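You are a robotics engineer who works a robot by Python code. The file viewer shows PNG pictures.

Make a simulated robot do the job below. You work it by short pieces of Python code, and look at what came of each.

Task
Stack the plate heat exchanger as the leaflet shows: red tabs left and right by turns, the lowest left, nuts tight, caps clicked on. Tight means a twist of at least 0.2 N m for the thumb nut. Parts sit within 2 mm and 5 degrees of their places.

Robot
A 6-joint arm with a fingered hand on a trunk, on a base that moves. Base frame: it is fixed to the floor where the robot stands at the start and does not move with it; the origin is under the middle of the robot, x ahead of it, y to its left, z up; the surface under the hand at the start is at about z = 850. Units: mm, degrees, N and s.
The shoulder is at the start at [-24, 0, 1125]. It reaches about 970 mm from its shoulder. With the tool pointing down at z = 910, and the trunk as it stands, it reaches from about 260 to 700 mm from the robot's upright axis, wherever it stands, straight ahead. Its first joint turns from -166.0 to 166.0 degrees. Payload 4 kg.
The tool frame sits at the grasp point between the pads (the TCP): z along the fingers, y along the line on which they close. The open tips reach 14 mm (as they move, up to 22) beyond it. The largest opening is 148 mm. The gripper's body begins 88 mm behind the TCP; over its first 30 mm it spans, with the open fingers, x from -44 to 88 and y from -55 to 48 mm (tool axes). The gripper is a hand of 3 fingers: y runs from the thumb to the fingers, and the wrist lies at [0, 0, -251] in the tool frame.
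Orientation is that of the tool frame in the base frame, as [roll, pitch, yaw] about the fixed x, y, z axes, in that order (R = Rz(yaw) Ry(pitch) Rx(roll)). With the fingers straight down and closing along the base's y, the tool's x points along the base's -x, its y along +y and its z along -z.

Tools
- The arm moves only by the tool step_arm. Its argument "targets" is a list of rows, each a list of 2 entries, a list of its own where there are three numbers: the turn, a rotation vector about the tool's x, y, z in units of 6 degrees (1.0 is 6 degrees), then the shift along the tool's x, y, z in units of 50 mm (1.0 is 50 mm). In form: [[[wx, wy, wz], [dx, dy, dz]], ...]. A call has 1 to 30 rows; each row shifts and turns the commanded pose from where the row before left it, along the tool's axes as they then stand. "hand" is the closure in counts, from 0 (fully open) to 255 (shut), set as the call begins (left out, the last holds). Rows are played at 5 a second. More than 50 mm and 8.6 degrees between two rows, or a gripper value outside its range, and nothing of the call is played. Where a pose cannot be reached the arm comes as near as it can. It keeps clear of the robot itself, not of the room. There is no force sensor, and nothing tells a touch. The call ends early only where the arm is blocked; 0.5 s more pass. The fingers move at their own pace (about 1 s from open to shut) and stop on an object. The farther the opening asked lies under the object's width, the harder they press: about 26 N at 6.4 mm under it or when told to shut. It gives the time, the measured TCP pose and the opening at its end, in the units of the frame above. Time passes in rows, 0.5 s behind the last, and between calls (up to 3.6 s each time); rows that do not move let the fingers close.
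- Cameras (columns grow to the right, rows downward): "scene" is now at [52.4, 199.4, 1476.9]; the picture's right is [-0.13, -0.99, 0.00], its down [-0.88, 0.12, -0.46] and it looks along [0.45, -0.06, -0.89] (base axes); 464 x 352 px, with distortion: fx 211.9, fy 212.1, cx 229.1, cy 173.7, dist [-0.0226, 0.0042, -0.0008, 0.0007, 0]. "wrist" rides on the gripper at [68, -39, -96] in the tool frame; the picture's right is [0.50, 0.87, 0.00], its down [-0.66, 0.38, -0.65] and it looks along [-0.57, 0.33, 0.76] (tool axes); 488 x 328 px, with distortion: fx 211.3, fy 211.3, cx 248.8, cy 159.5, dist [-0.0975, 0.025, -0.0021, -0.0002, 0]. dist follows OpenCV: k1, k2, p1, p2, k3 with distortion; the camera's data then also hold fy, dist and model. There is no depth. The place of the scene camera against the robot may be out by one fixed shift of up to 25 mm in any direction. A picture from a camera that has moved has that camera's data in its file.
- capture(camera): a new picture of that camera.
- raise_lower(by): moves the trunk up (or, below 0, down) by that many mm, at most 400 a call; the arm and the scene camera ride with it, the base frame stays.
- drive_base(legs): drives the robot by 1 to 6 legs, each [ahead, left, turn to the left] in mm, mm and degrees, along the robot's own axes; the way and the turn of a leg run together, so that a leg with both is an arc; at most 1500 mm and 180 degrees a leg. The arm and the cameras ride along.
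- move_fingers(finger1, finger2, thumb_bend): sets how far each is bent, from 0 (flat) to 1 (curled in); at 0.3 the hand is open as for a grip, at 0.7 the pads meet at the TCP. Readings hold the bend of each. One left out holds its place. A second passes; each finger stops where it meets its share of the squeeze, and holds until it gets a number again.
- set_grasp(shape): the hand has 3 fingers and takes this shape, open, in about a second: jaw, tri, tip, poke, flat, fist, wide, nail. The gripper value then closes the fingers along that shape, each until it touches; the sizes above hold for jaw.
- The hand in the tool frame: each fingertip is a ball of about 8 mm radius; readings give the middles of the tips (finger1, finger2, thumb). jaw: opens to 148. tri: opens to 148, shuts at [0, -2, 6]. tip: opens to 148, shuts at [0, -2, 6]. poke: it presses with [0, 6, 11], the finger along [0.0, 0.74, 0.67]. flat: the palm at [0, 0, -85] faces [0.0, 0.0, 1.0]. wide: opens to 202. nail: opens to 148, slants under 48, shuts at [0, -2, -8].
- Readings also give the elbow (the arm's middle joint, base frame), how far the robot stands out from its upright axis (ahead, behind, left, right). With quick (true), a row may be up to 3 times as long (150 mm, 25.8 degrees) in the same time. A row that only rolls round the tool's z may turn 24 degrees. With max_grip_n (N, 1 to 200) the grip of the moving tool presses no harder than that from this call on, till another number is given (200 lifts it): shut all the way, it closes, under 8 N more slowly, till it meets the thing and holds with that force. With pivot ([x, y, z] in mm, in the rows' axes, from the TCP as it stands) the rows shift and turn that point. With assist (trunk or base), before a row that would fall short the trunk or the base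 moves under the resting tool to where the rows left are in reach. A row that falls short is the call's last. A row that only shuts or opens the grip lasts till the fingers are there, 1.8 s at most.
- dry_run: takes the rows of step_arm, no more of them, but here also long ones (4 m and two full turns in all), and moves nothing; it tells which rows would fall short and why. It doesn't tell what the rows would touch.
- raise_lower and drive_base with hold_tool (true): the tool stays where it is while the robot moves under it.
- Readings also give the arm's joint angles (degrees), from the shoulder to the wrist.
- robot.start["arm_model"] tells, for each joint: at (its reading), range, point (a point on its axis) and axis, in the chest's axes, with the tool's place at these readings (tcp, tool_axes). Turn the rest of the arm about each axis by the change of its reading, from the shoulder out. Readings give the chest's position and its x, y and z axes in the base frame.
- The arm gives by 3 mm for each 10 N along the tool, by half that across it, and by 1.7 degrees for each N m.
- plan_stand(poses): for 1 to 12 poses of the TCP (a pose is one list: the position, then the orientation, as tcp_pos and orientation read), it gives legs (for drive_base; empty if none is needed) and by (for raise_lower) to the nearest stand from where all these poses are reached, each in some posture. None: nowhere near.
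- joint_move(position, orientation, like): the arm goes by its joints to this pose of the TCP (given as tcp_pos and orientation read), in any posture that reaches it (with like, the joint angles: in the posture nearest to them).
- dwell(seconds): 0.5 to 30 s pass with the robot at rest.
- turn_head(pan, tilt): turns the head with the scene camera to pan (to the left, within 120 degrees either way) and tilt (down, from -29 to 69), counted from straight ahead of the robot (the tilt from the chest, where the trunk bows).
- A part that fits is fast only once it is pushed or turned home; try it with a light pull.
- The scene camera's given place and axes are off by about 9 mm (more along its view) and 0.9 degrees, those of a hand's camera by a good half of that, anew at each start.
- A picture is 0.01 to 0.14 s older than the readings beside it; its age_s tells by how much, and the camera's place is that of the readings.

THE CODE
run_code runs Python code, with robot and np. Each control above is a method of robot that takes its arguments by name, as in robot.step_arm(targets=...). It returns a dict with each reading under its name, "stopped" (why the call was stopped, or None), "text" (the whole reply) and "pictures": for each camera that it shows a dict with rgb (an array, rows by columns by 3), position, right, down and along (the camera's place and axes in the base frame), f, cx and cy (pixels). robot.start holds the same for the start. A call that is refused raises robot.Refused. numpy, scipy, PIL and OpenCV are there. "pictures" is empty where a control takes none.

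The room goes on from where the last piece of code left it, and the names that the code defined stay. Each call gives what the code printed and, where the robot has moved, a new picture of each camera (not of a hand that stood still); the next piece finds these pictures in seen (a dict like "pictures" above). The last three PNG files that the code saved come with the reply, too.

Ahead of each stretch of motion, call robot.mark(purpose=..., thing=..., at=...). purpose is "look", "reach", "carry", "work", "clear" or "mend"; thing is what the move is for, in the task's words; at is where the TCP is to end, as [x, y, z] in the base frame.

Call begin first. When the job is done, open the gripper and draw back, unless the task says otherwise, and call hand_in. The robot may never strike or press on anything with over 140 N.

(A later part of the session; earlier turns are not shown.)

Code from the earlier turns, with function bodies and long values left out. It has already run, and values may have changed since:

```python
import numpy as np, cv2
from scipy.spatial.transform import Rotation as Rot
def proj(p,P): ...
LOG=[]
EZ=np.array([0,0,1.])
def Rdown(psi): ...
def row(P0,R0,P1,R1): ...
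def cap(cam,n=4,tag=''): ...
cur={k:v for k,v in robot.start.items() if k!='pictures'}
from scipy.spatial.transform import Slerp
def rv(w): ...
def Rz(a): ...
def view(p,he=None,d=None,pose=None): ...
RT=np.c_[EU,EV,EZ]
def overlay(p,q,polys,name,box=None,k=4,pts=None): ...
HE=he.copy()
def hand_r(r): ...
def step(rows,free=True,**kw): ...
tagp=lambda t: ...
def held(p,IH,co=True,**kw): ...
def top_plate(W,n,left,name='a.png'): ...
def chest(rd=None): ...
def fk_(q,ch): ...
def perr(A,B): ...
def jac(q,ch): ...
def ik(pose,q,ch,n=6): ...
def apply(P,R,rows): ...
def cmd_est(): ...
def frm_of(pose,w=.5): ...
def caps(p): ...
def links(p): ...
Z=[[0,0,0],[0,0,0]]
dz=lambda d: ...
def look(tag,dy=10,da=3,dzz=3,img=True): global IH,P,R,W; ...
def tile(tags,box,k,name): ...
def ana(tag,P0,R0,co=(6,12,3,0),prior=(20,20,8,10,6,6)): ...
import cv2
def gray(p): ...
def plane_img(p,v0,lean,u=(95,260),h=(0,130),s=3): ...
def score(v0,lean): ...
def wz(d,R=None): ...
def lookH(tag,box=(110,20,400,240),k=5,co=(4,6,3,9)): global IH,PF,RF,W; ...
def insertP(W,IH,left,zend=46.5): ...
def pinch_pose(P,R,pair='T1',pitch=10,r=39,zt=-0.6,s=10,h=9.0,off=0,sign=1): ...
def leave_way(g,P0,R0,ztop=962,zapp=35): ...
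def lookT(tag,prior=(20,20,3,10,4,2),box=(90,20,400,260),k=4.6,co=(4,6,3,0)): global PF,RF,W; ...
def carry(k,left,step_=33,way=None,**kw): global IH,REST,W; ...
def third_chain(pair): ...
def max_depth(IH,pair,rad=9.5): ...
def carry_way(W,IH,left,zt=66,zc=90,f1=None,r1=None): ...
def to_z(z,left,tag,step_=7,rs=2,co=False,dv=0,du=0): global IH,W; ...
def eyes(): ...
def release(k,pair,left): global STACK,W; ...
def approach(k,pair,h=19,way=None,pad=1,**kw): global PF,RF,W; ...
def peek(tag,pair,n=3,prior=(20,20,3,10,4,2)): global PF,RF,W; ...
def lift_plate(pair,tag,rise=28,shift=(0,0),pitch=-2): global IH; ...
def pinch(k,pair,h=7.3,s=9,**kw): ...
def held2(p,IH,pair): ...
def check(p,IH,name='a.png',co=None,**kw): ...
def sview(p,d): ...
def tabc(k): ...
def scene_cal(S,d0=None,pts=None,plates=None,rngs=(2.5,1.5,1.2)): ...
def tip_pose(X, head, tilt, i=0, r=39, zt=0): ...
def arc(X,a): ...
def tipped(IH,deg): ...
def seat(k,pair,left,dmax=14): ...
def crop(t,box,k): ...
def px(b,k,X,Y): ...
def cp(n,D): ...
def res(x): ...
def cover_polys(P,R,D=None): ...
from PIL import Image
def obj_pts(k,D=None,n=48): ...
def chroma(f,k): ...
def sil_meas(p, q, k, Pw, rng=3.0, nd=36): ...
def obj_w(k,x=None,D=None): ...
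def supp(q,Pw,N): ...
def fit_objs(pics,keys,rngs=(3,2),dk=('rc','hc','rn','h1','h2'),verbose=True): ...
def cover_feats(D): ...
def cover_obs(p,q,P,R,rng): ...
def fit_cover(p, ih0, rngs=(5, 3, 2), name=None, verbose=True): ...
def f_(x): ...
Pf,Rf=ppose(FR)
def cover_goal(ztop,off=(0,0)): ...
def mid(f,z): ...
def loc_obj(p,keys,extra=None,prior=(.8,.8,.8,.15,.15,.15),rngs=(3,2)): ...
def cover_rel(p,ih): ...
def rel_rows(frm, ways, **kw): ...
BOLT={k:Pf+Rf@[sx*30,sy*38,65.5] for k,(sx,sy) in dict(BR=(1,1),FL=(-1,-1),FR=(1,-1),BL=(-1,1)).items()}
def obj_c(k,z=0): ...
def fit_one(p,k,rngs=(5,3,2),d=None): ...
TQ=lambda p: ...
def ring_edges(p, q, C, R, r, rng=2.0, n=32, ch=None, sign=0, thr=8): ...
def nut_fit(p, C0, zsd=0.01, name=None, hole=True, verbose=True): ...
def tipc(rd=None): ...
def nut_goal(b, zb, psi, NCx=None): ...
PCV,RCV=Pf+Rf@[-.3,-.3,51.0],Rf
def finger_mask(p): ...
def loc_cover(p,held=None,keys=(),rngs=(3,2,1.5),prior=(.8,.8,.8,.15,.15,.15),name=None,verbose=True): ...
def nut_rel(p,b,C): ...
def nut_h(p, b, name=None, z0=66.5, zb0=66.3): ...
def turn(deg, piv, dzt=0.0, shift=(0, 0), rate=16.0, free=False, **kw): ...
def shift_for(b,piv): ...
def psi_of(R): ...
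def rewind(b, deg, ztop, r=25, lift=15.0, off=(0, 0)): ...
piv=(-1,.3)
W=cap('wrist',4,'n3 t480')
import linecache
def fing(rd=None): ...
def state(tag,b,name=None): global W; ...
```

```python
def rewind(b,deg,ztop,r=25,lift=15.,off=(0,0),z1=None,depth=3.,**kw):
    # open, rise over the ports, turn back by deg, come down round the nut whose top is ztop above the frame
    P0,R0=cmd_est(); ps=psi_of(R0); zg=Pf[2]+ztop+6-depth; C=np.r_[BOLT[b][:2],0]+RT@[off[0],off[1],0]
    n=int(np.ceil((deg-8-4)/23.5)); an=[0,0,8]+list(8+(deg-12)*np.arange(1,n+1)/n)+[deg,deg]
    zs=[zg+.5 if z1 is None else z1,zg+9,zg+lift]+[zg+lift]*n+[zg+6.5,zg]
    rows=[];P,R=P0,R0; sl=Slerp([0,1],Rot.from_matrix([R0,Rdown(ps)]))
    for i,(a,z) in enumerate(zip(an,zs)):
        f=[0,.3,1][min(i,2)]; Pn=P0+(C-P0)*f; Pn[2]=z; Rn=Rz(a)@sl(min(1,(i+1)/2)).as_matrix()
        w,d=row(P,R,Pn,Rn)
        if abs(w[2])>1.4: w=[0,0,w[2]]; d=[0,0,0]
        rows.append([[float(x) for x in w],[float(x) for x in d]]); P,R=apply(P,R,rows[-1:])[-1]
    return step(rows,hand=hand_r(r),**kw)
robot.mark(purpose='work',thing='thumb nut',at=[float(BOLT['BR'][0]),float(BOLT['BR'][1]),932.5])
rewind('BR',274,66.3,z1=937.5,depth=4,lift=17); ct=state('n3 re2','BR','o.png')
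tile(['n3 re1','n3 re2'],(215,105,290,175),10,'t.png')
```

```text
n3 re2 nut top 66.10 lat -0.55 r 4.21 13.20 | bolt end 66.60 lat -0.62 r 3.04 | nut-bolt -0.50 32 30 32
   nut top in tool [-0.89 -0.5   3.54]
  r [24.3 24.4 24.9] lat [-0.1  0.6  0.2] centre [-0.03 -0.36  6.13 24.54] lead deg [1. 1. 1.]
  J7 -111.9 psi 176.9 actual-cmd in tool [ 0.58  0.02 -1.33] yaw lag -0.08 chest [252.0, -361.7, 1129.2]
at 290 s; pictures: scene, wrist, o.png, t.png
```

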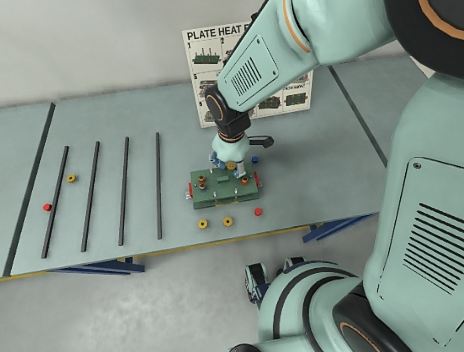

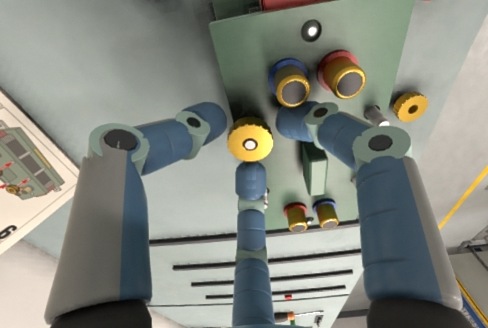

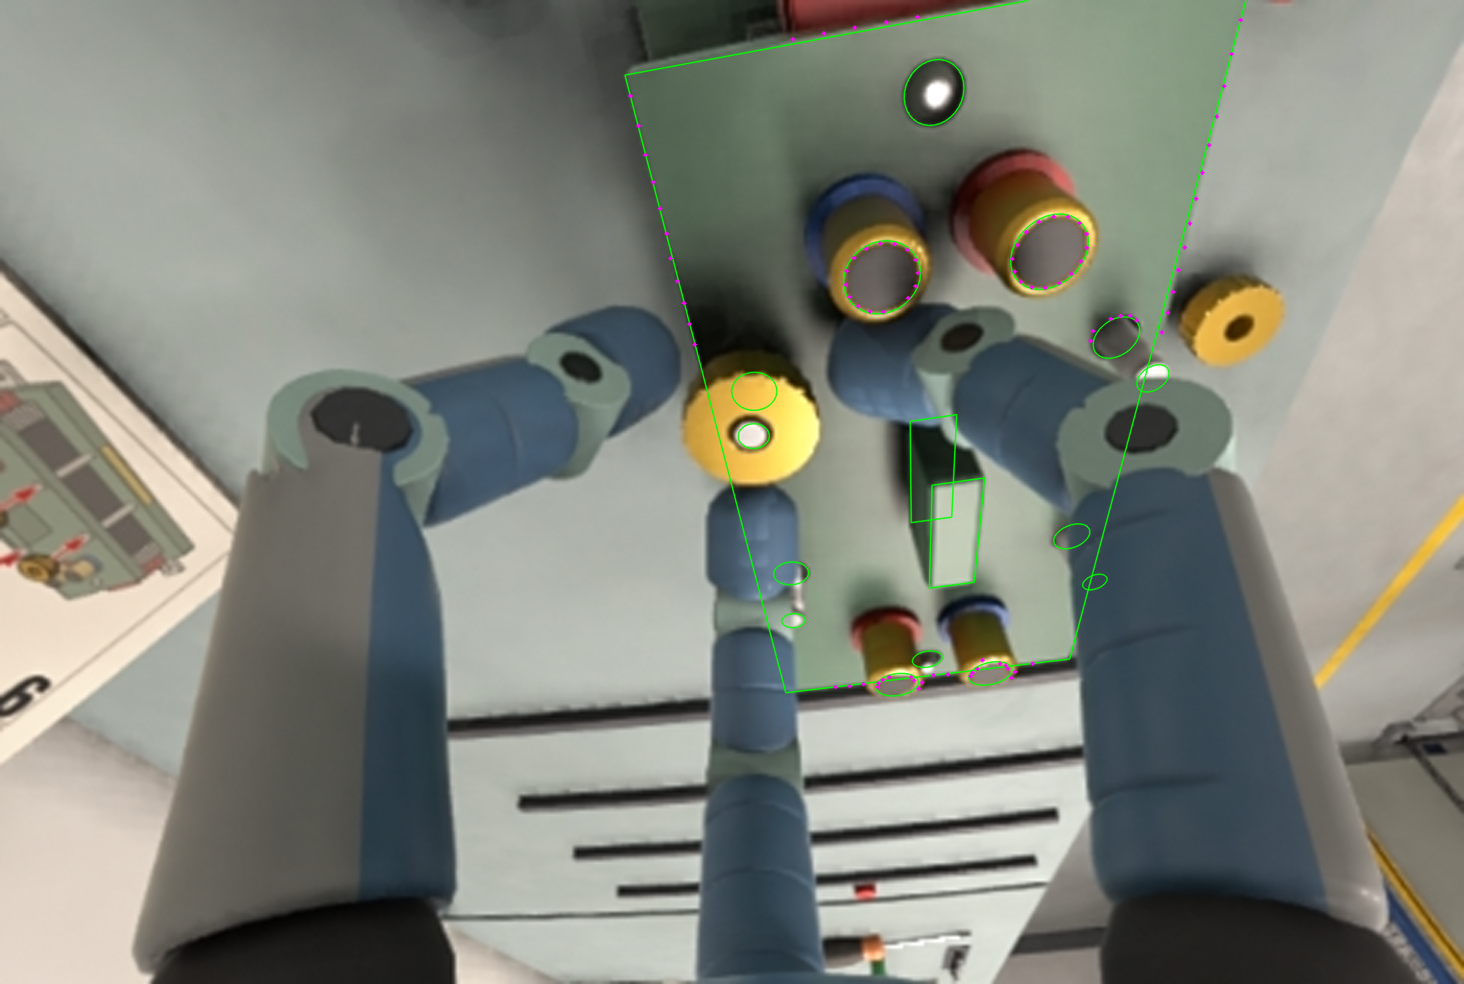

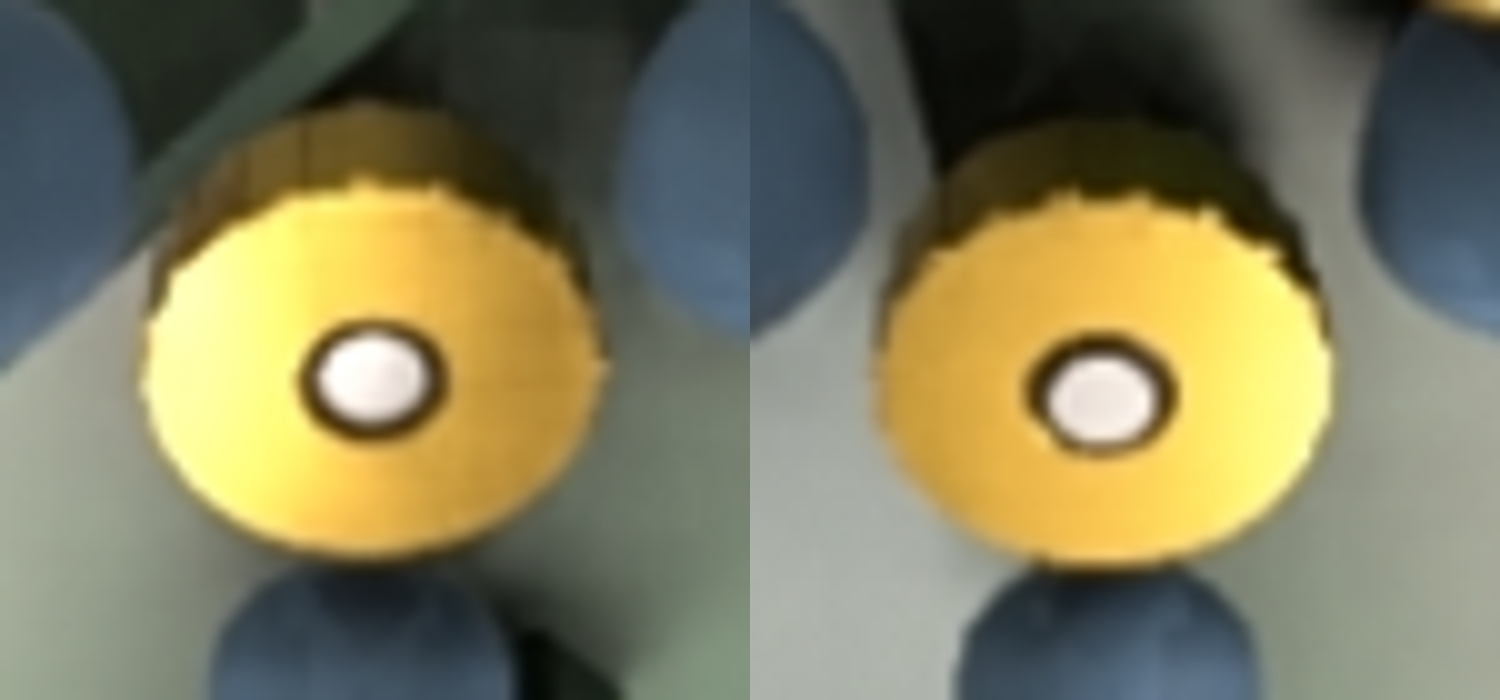

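```python
step([wz(-1.),Z,Z],free=False,hand=255,max_grip_n=13); ct=state('n3 g3','BR')
piv=(0,0); sh=shift_for('BR',piv); print(sh)
turn(45,piv,dzt=0.1,shift=sh,rate=12); ct=state('n3 g3 t45','BR')
tile(['n3 g3','n3 g3 t45'],(205,105,295,190),8,'t.png')
```

```text
n3 g3 nut top 66.07 lat -0.51 r 4.20 13.17 | bolt end 66.61 lat -0.55 r 3.03 | nut-bolt -0.54 32 22 32
   nut top in tool [-0.6  -0.35  2.33]
  r [17.4 18.6 18.3] lat [ 0.5 -0.  -0.3] centre [-0.71 -0.21  5.9  18.09] lead deg [ 1. -2.  1.]
  J7 -111.8 psi 176.9 actual-cmd in tool [ 0.31 -0.09 -1.09] yaw lag -0.18 chest [251.1, -361.6, 1129.1]
[-0.01897258 -0.01390065]
n3 g3 t45 nut top 66.46 lat -0.40 r 4.26 13.15 | bolt end 67.34 lat -0.44 r 2.95 | nut-bolt -0.87 32 16 32
   nut top in tool [-0.75  0.81  2.09]
  r [14.  19.5 15.8] lat [-6.9 -0.9  0.3] centre [-1.7   1.38  5.27 17.3 ] lead deg [-31.  -2.   7.]
  J7 -68.1 psi 131.9 actual-cmd in tool [ 0.52 -1.15 -1.33] yaw lag 0.29 chest [251.3, -362.0, 1129.1]
at 292 s; pictures: scene, wrist, t.png
```

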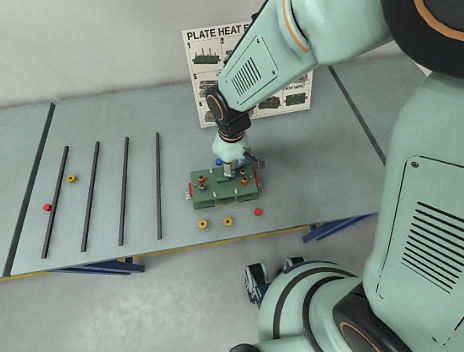

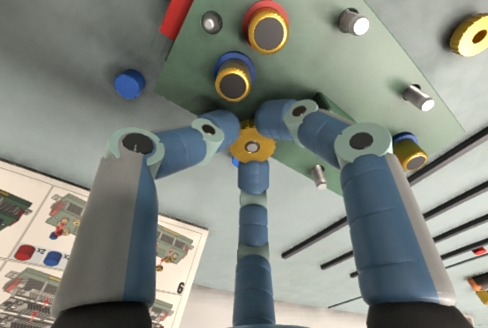

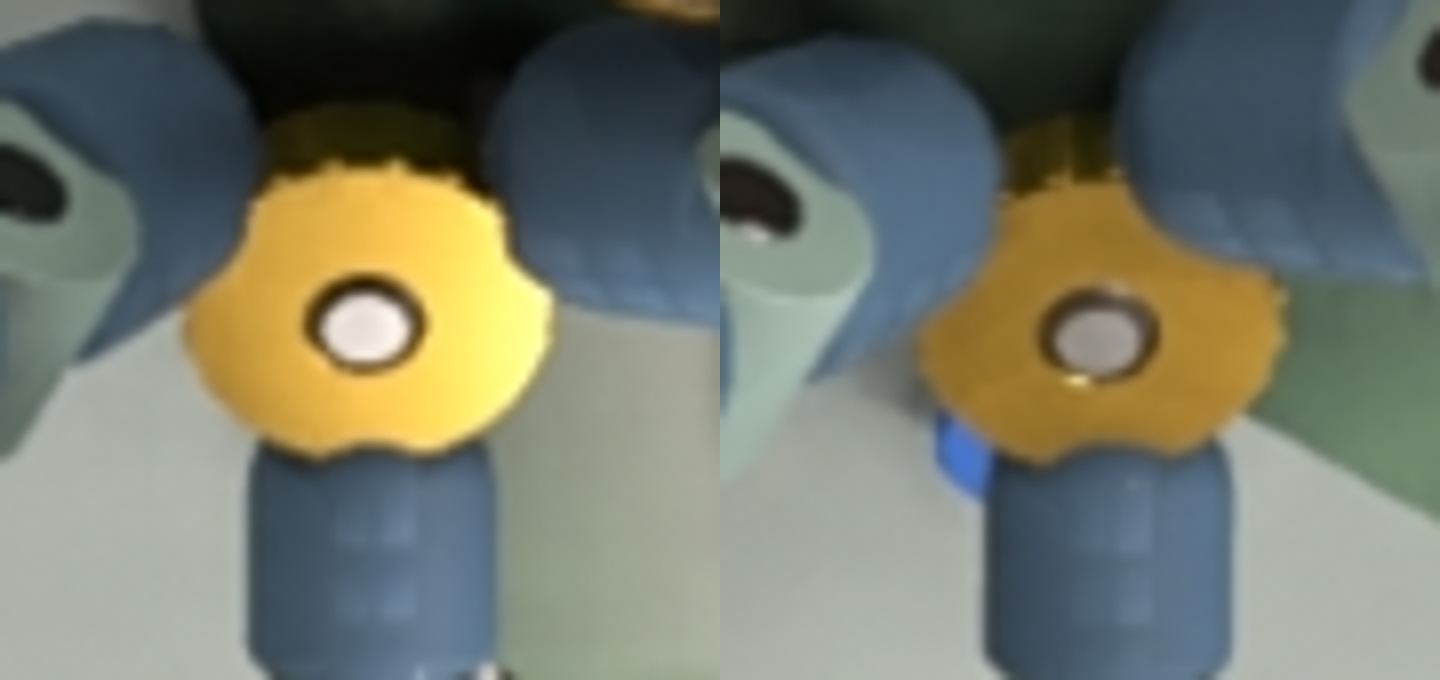

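```python
def unwrap(p,b,ct,r0=10,r1=16,s=14):
    q=TQ(p); a=np.radians(np.arange(-210,150,.25)); rr=np.linspace(r1,r0,int((r1-r0)*s))
    X=np.array(ct)+np.stack([np.outer(rr,np.cos(a)),np.outer(rr,np.sin(a)),np.zeros((len(rr),len(a)))],-1); uv=proj(q,X).astype(np.float32)
    im=cv2.remap(p['rgbf'].astype(np.float32),uv[...,0],uv[...,1],cv2.INTER_CUBIC); im=np.clip(im*(230/np.percentile(im[...,0],97)),0,255).astype(np.uint8).copy()
    for d in range(-198,150,18): cv2.line(im,(int((d+210)*4),0),(int((d+210)*4),6),(255,0,255),1)
    cv2.putText(im,p['tag'],(4,20),0,.5,(0,255,0),1); return im
ims=[]
for t in ['n3 re1','n3 g2','n3 t480','n3 t520','n3 re2','n3 g3','n3 g3 t45']:
    p=tagp(t); c=nut_h(p,'BR'); ims.append(unwrap(p,'BR',c))
Image.fromarray(np.vstack(ims)).save('u.png')
p=W; q=view(p,HE,p['d3'])
overlay(p,q,cover_polys(PCV,RCV),'o.png',box=(200,60,400,220),k=6)
```

```text
n3 re1 nut top 67.13 lat 0.17 r 4.20 13.26 | bolt end 66.76 lat 0.10 r 3.04 | nut-bolt 0.37 32 32 32
   nut top in tool [0.15 0.32 4.09]
n3 g2 nut top 66.93 lat 0.23 r 4.21 13.10 | bolt end 66.60 lat 0.09 r 3.07 | nut-bolt 0.33 32 14 32
   nut top in tool [ 0.82 -0.03  2.62]
n3 t480 nut top 67.57 lat -0.31 r 4.09 12.99 | bolt end 67.83 lat -0.36 r 2.99 | nut-bolt -0.25 32 13 32
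   nut top in tool [-6.75  1.72  0.89]
n3 t520 nut top 67.02 lat 0.32 r 4.05 13.07 | bolt end 67.50 lat 0.23 r 2.97 | nut-bolt -0.48 32 14 32
   nut top in tool [-4.84  1.34  1.95]
n3 re2 nut top 66.10 lat -0.55 r 4.21 13.20 | bolt end 66.60 lat -0.62 r 3.04 | nut-bolt -0.50 32 30 32
   nut top in tool [-0.89 -0.5   3.54]
n3 g3 nut top 66.07 lat -0.51 r 4.20 13.17 | bolt end 66.61 lat -0.55 r 3.03 | nut-bolt -0.54 32 22 32
   nut top in tool [-0.6  -0.35  2.33]
n3 g3 t45 nut top 66.46 lat -0.40 r 4.26 13.15 | bolt end 67.34 lat -0.44 r 2.95 | nut-bolt -0.87 32 16 32
   nut top in tool [-0.75  0.81  2.09]
at 292 s; pictures: u.png, o.png
```

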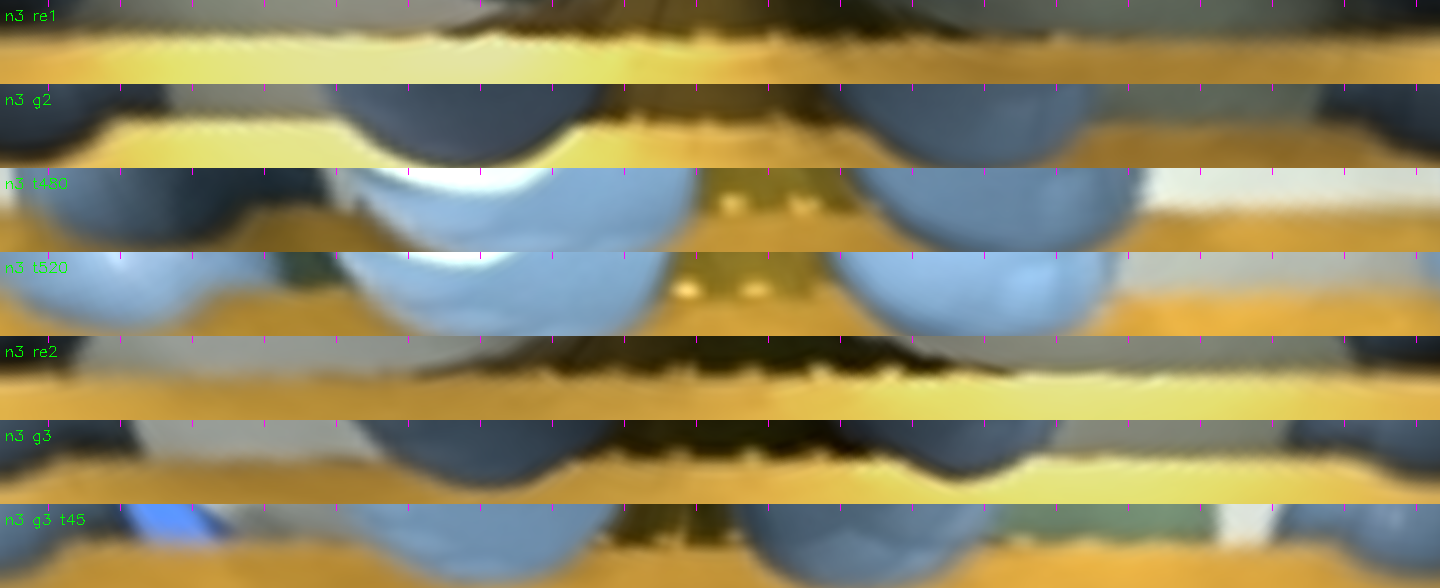

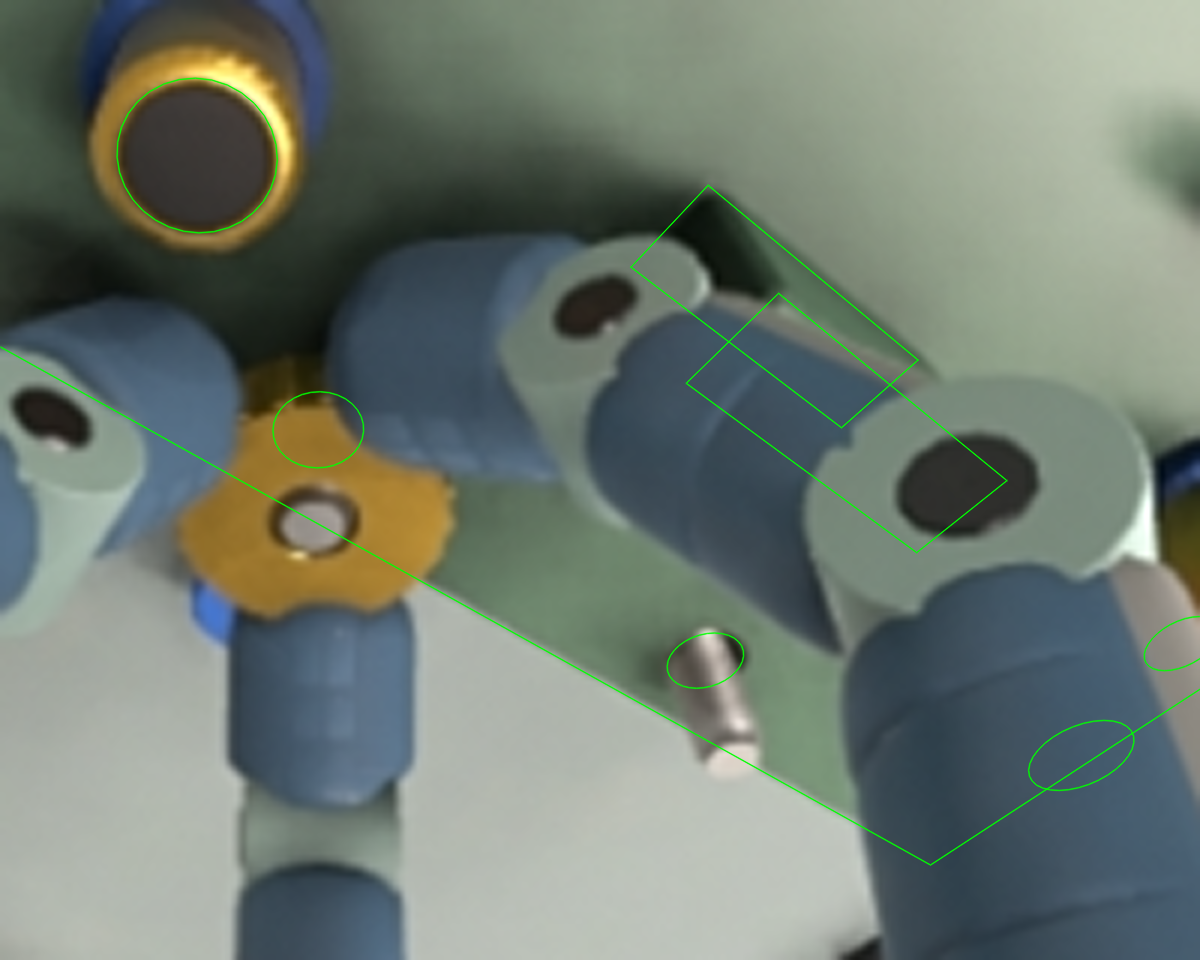

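```python
LEAN={'BR':115,'FL':295,'FR':245,'BL':65}   # direction (from +u) toward which the hand leans
def lean_R(b,deg):
    d=RT@[np.cos(np.radians(LEAN[b])),np.sin(np.radians(LEAN[b])),0]; return rv(np.cross(EZ,d)*deg)
P0,R0=cmd_est(); pv=np.array([0,0,5.3]); X=P0+R0@pv
ways=[(X-lean_R('BR',a)@R0@pv,lean_R('BR',a)@R0) for a in (3,7,10)]
rows=rel_rows((P0,R0),ways); print(robot.dry_run(targets=rows)['text'][:100])
step(rows,free=False); ct=state('n3 lean','BR','o.png'); print(cur['fingertips'],cur['joint angles'])
```

```text
every row is in reach
fingertips at the last pose, as now bent (base frame): [[472.0, 9.0, 930.0], [
n3 lean nut top 66.24 lat -0.44 r 4.25 13.14 | bolt end 67.38 lat -0.48 r 2.96 | nut-bolt -1.14 32 17 32
   nut top in tool [-2.27  0.67  2.33]
  r [15.1 19.3 15.8] lat [2.6 6.  0.3] centre [-2.91  1.02  5.27 17.13] lead deg [ 1. 19. 11.]
  J7 -67.4 psi 132.2 actual-cmd in tool [ 2.72 -1.26 -1.32] yaw lag -0.41 chest [251.5, -361.6, 1128.8]
[[11.8, 9.8, 5.5], [-19.7, 4.4, 5.2], [0.3, -15.8, 5.1]] [-24.4, 23.1, 0.0, 112.5, -4.5, 47.7, -67.4]
at 293 s; pictures: scene, wrist, o.png
```

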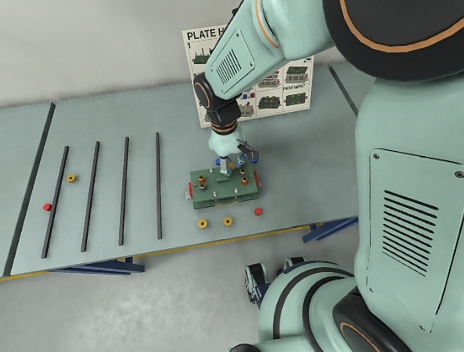

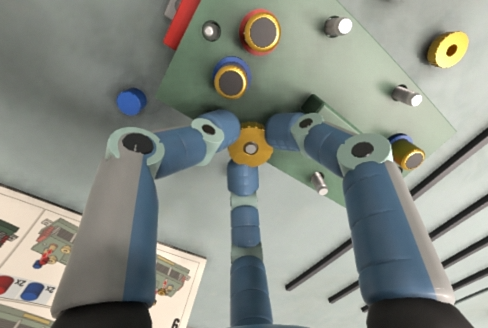

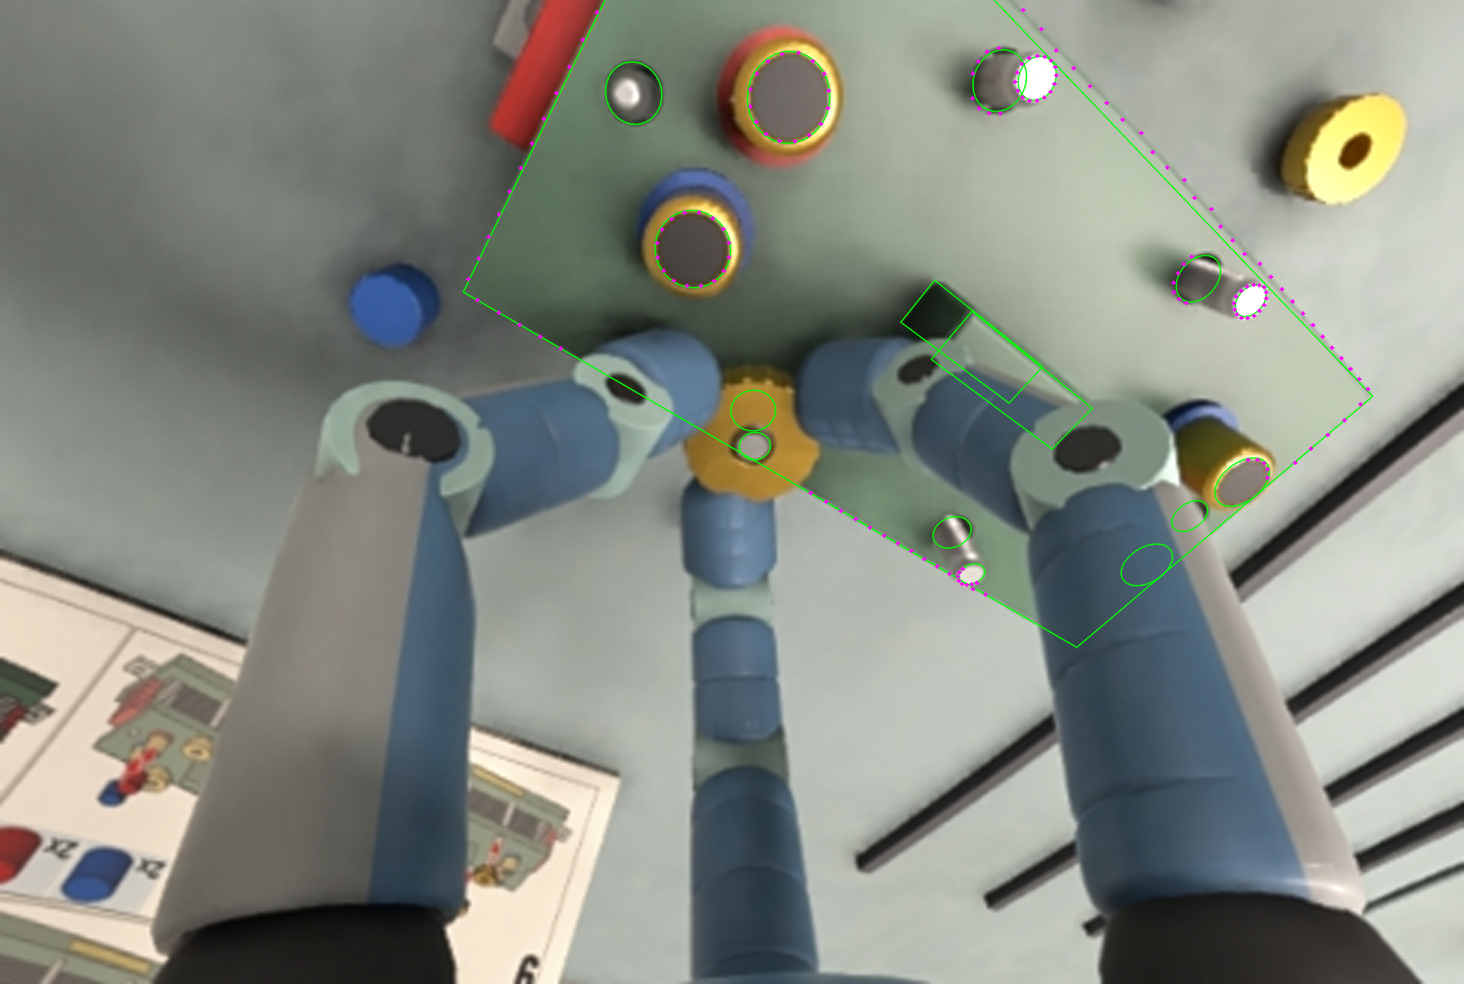

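```python
turn(110,(0,0),dzt=1.4,rate=16); ct=state('n3 lean t110','BR','o.png'); print(cur['fingertips'])
tile(['n3 lean','n3 lean t110'],(205,105,295,190),8,'t.png')
```

```text
n3 lean t110 nut top 65.45 lat 0.19 r 4.21 13.32 | bolt end 67.15 lat 0.27 r 2.88 | nut-bolt -1.70 32 17 27
   nut top in tool [-1.66  0.24  2.64]
  r [15.3 18.  17. ] lat [-0.7  0.9 -0.2] centre [-1.54 -0.23  5.3  16.82] lead deg [-4. -0.  5.]
  J7 42.1 psi 21.5 actual-cmd in tool [ 1.31 -0.53 -2.26] yaw lag -0.10 chest [251.4, -360.4, 1129.3]
[[13.6, 7.1, 4.1], [-16.1, 8.2, 6.3], [-0.2, -17.0, 5.5]]
at 295 s; pictures: scene, wrist, o.png, t.png
```

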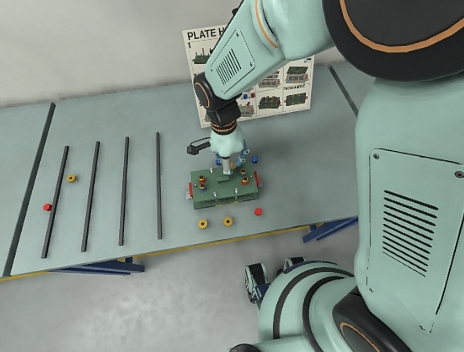

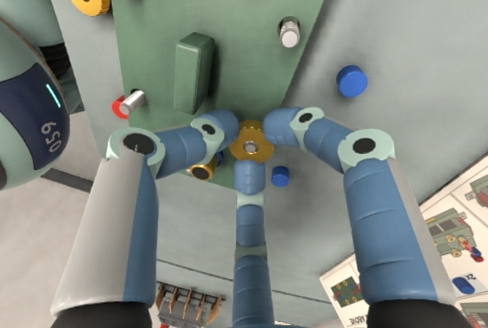

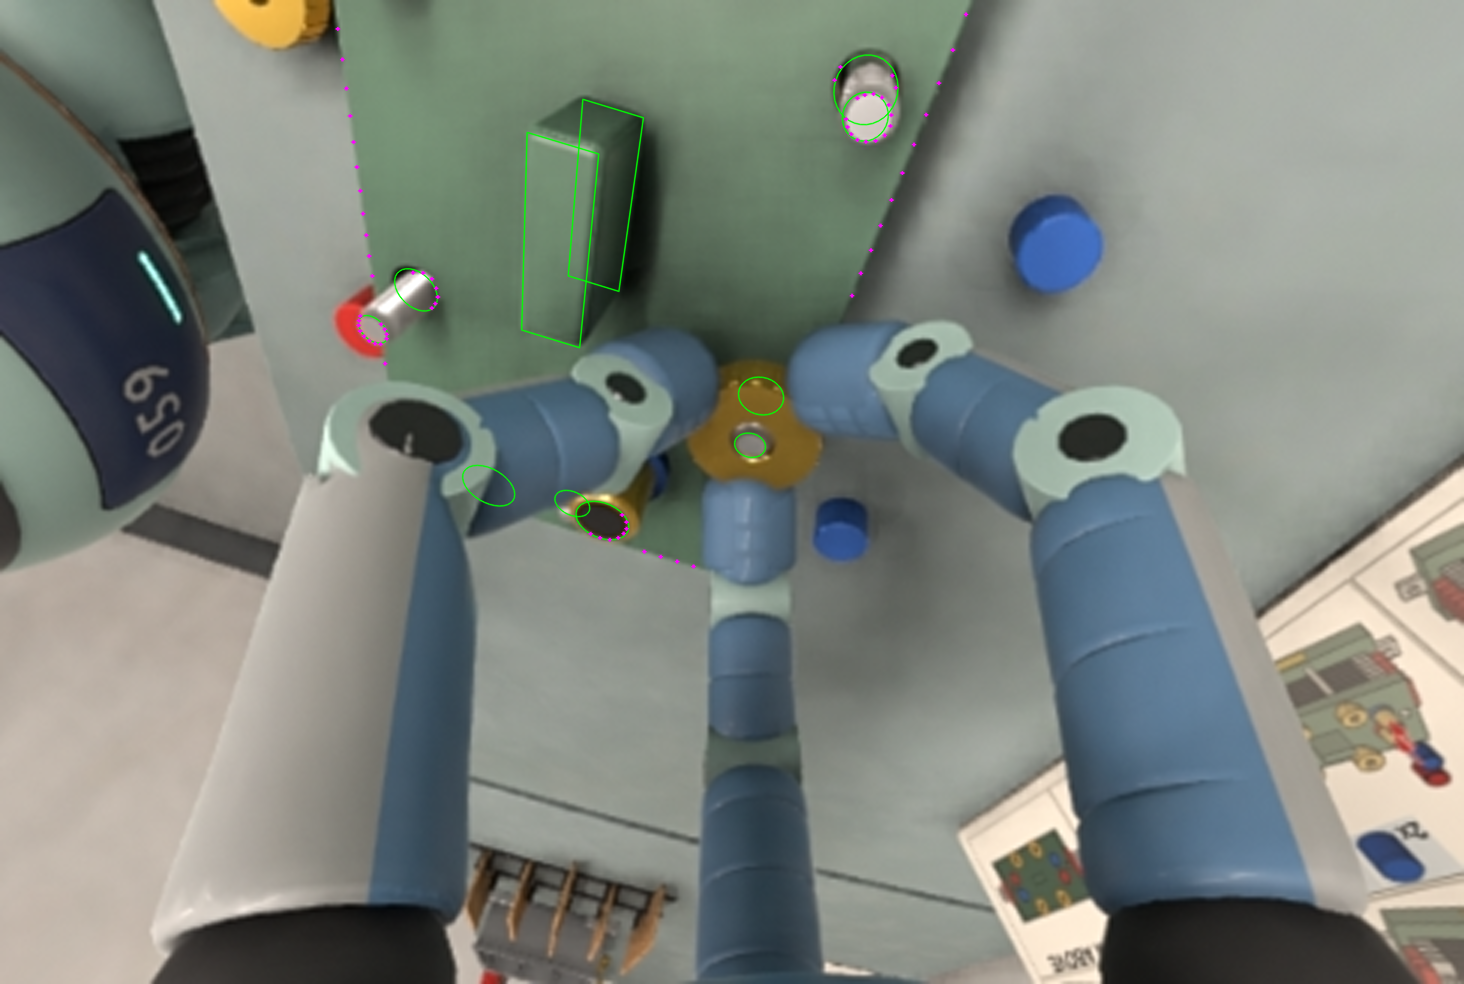

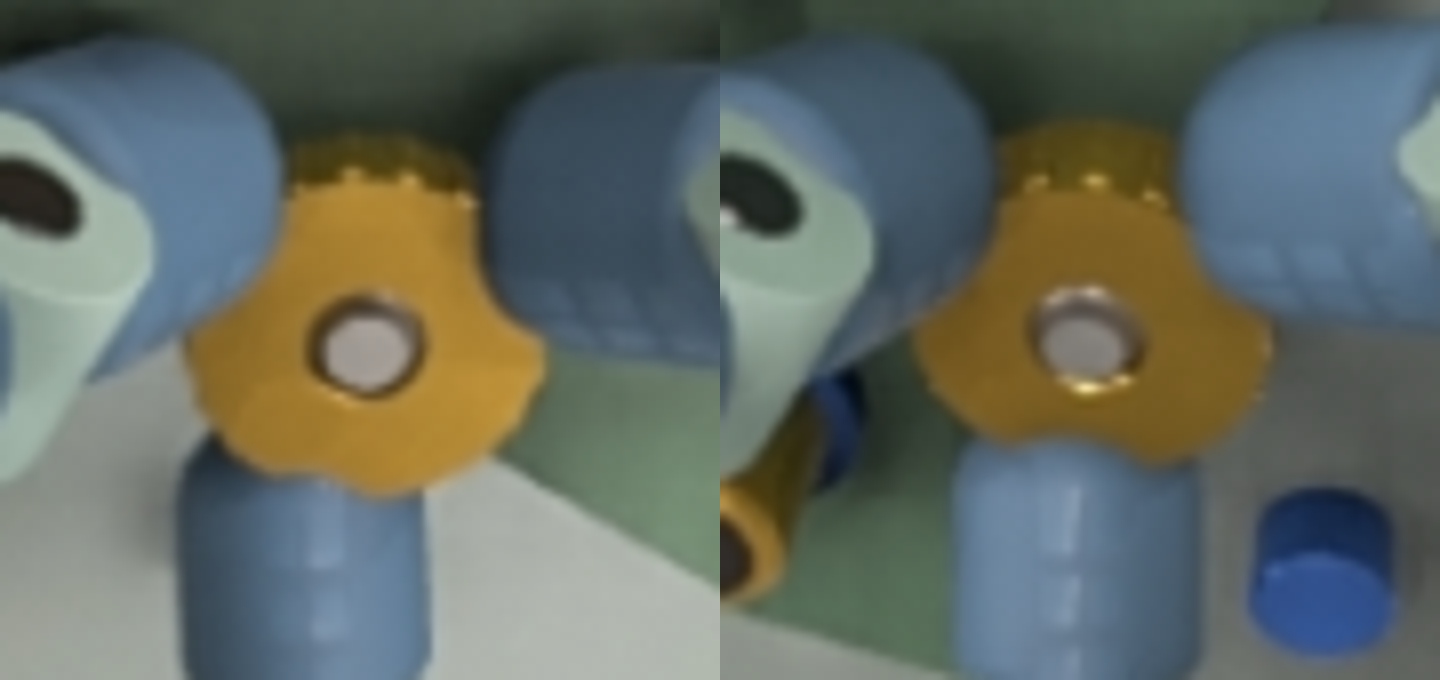

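```python
turn(70,(0,0),dzt=0.2,rate=14); ct=state('n3 lean t180','BR','o.png'); print(cur['fingertips'])
tile(['n3 lean t110','n3 lean t180'],(205,105,295,190),8,'t.png')
```

```text
n3 lean t180 nut top 65.37 lat 0.40 r 4.34 13.26 | bolt end 67.03 lat 0.51 r 2.90 | nut-bolt -1.66 32 20 29
   nut top in tool [-2.03  1.5   2.81]
  r [16.4 19.5 16. ] lat [ 0.4 -0.3 -0.3] centre [-1.76  1.31  5.83 17.37] lead deg [-5. -0.  5.]
  J7 112.1 psi -47.8 actual-cmd in tool [ 1.64 -0.94 -2.55] yaw lag 0.05 chest [252.6, -361.1, 1128.6]
[[14.0, 8.6, 6.2], [-16.8, 10.0, 6.2], [-0.3, -16.0, 5.1]]
at 297 s; pictures: scene, wrist, o.png, t.png
```

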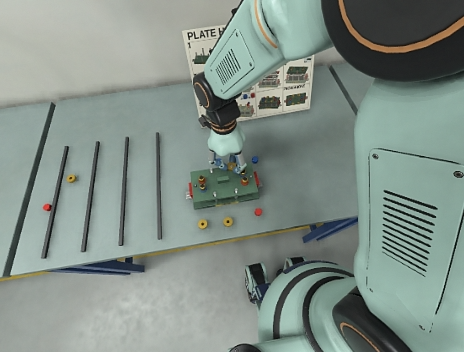

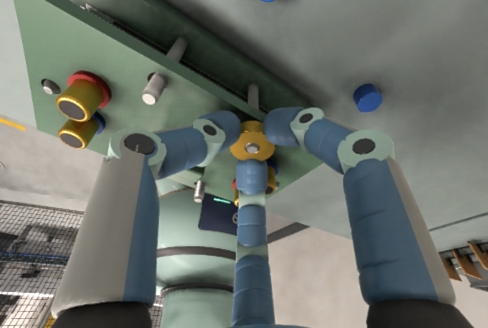

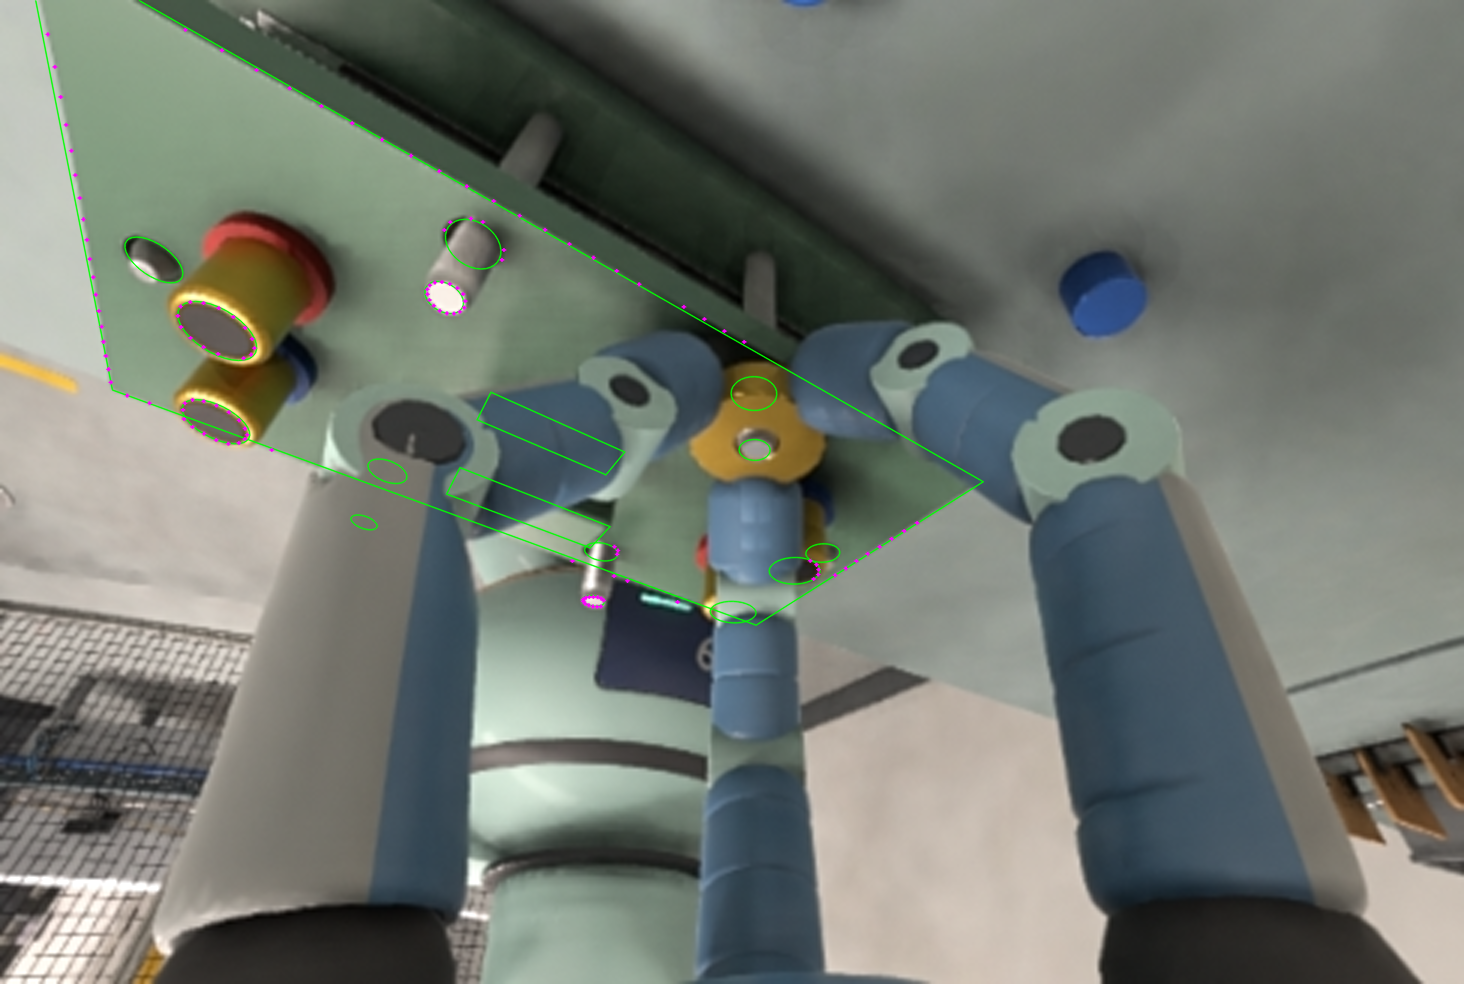

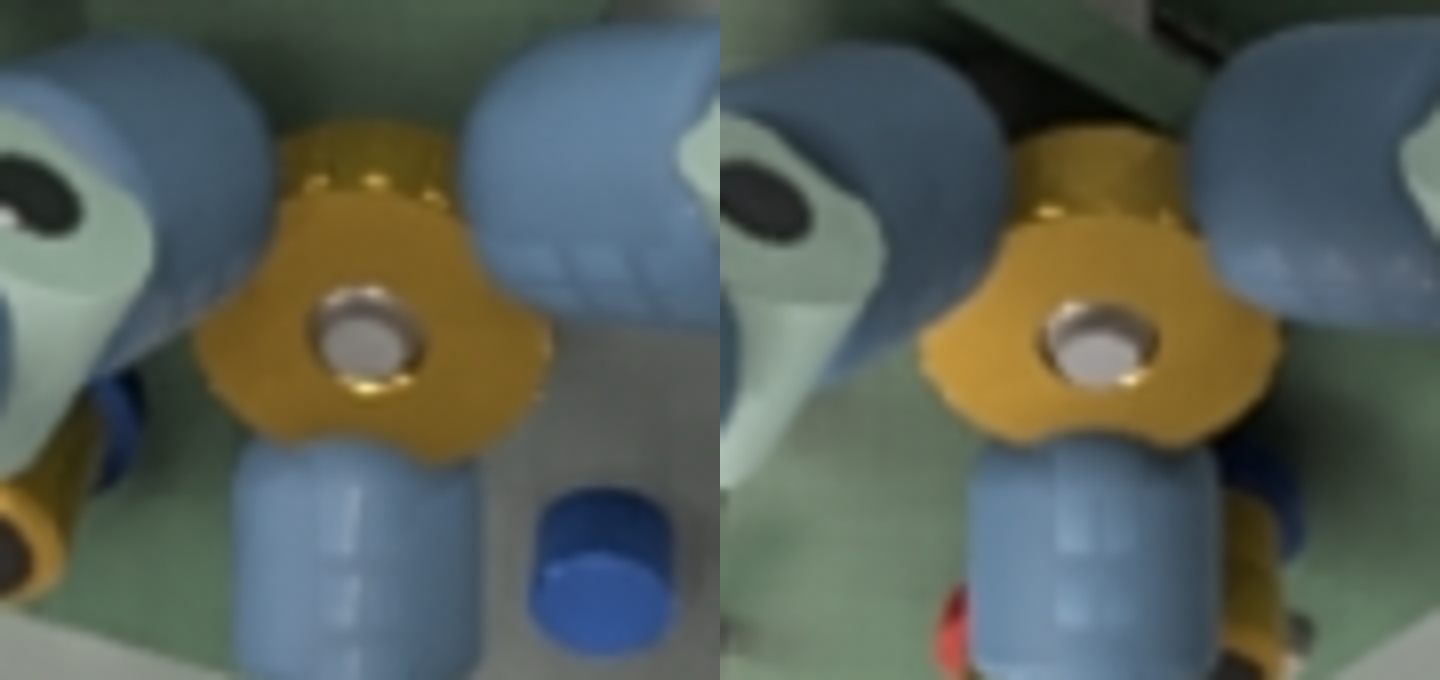

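```python
turn(55,(0,0),dzt=0.2,rate=14); ct=state('n3 lean t235','BR'); print(cur['fingertips'])
tile(['n3 lean t180','n3 lean t235'],(205,105,295,190),8,'t.png')
```

```text
n3 lean t235 nut top 65.22 lat 0.31 r 4.34 13.17 | bolt end 66.78 lat 0.36 r 2.98 | nut-bolt -1.55 32 18 32
   nut top in tool [-1.36  2.32  3.01]
  r [16.8 19.1 14.4] lat [ 0.  -2.3 -0.4] centre [-1.26  2.43  5.53 16.85] lead deg [-9. -3.  3.]
  J7 167.9 psi -102.9 actual-cmd in tool [ 1.43 -1.5  -2.76] yaw lag -0.45 chest [253.0, -361.3, 1128.6]
[[14.5, 8.4, 5.2], [-15.4, 11.6, 6.3], [-0.4, -14.4, 5.1]]
at 298 s; pictures: scene, wrist, t.png
```

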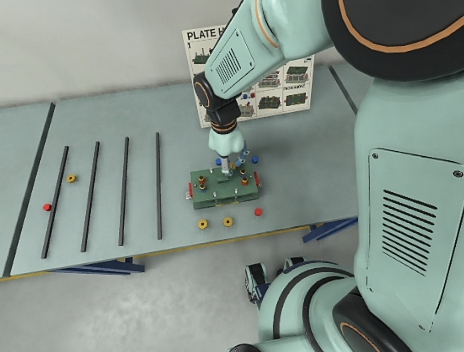

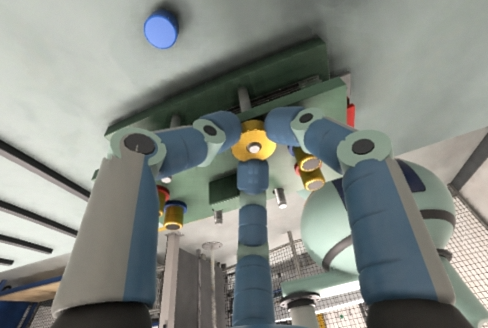

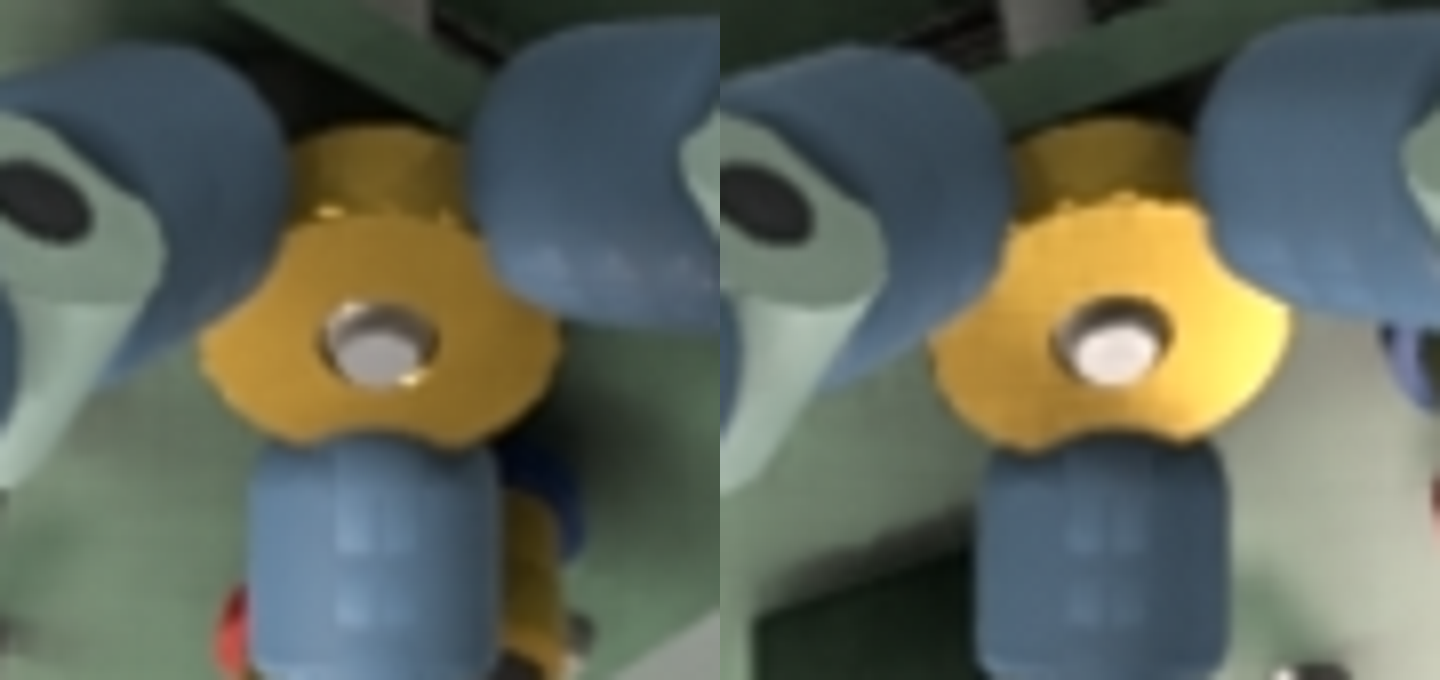

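```python
ZOFF=-1.1   # the hand stands this much higher than commanded, as seen against the cover
def nut_pose(b,psi,ztop,lean=10,depth=4.,up=0.):
    R=lean_R(b,lean)@Rdown(psi); X=np.r_[BOLT[b][:2],Pf[2]+ztop-depth+ZOFF+up]; return X-R@[0,0,5.8],R
def psi_lean(b,R,lean): return psi_of(lean_R(b,lean).T@R)
def rewind(b,deg,ztop,r=24.5,lift=13.,depth=4.,lean0=10,lean=10,**kw):
    # open, rise over the ports, turn back by deg, come down round the nut whose top is ztop above the frame
    P,R=cmd_est(); ps=psi_lean(b,R,lean0); dl=lean-lean0; a3=8 if dl==0 else 5
    n=int(np.ceil((deg-a3-4)/23.5)); an=[0,0,a3]+list(a3+(deg-a3-4)*np.arange(1,n+1)/n)+[deg,deg]
    ups=[1.5,7,lift]+[lift]*n+[lift*.45,0]; ls=[lean0+dl*.1,lean0+dl*.55]+[lean]*(n+3); rows=[]
    for a,u,l in zip(an,ups,ls):
        w,d=row(P,R,*nut_pose(b,ps+a,ztop,l,depth,u))
        if abs(w[2])>1.4: w=[0,0,w[2]]; d=[0,0,0]
        rows.append([[float(x) for x in w],[float(x) for x in d]]); P,R=apply(P,R,rows[-1:])[-1]
    return step(rows,hand=hand_r(r),free=False,**kw)
rewind('BR',280,65.1); ct=state('n3 re3','BR')
step([Z],free=False,hand=255,max_grip_n=16); ct=state('n3 g4','BR')
turn(63,(0,0),dzt=0.2,rate=14); ct=state('n3 g4 t63','BR'); print(cur['fingertips'])
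tile(['n3 re3','n3 g4','n3 g4 t63'],(205,105,295,190),7,'t.png')
```

```text
n3 re3 nut top 65.09 lat -0.60 r 3.68 13.03 | bolt end 66.32 lat -0.31 r 3.03 | nut-bolt -1.23 32 11 32
   nut top in tool [ 0.5  -0.17  3.28]
  r [23.7 24.4 24.6] lat [-0.5 -0.3 -0.3] centre [-0.42 -0.34  6.1  24.26] lead deg [-1. -2.  0.]
  J7 -112.6 psi 176.6 actual-cmd in tool [-0.14  0.13 -2.59] yaw lag -0.19 chest [252.0, -361.4, 1130.2]
n3 g4 nut top 65.20 lat -0.77 r 3.74 13.02 | bolt end 66.34 lat -0.42 r 3.12 | nut-bolt -1.14 32 7 32
   nut top in tool [0.61 0.07 2.36]
  r [17.8 16.4 17.5] lat [-0.1 -0.1  0.4] centre [ 0.8  -0.24  4.93 17.26] lead deg [ 2.  0. -1.]
  J7 -112.5 psi 176.6 actual-cmd in tool [-0.34 -0.21 -1.81] yaw lag -0.23 chest [252.0, -361.3, 1130.2]
n3 g4 t63 nut top 65.46 lat -0.41 r 4.33 13.09 | bolt end 67.60 lat -0.54 r 2.89 | nut-bolt -2.14 32 18 30
   nut top in tool [ 0.91 -1.34  2.14]
  r [16.5 16.4 19.3] lat [-0.2 -0.1 -0.2] centre [ 0.03 -1.83  4.9  17.47] lead deg [ 5. -5. -1.]
  J7 -49.7 psi 114.3 actual-cmd in tool [-0.38  0.4  -1.91] yaw lag -0.17 chest [252.0, -361.3, 1130.2]
[[14.4, 8.1, 4.6], [-14.2, 8.3, 4.4], [-0.2, -19.3, 5.7]]
at 305 s; pictures: scene, wrist, t.png
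```

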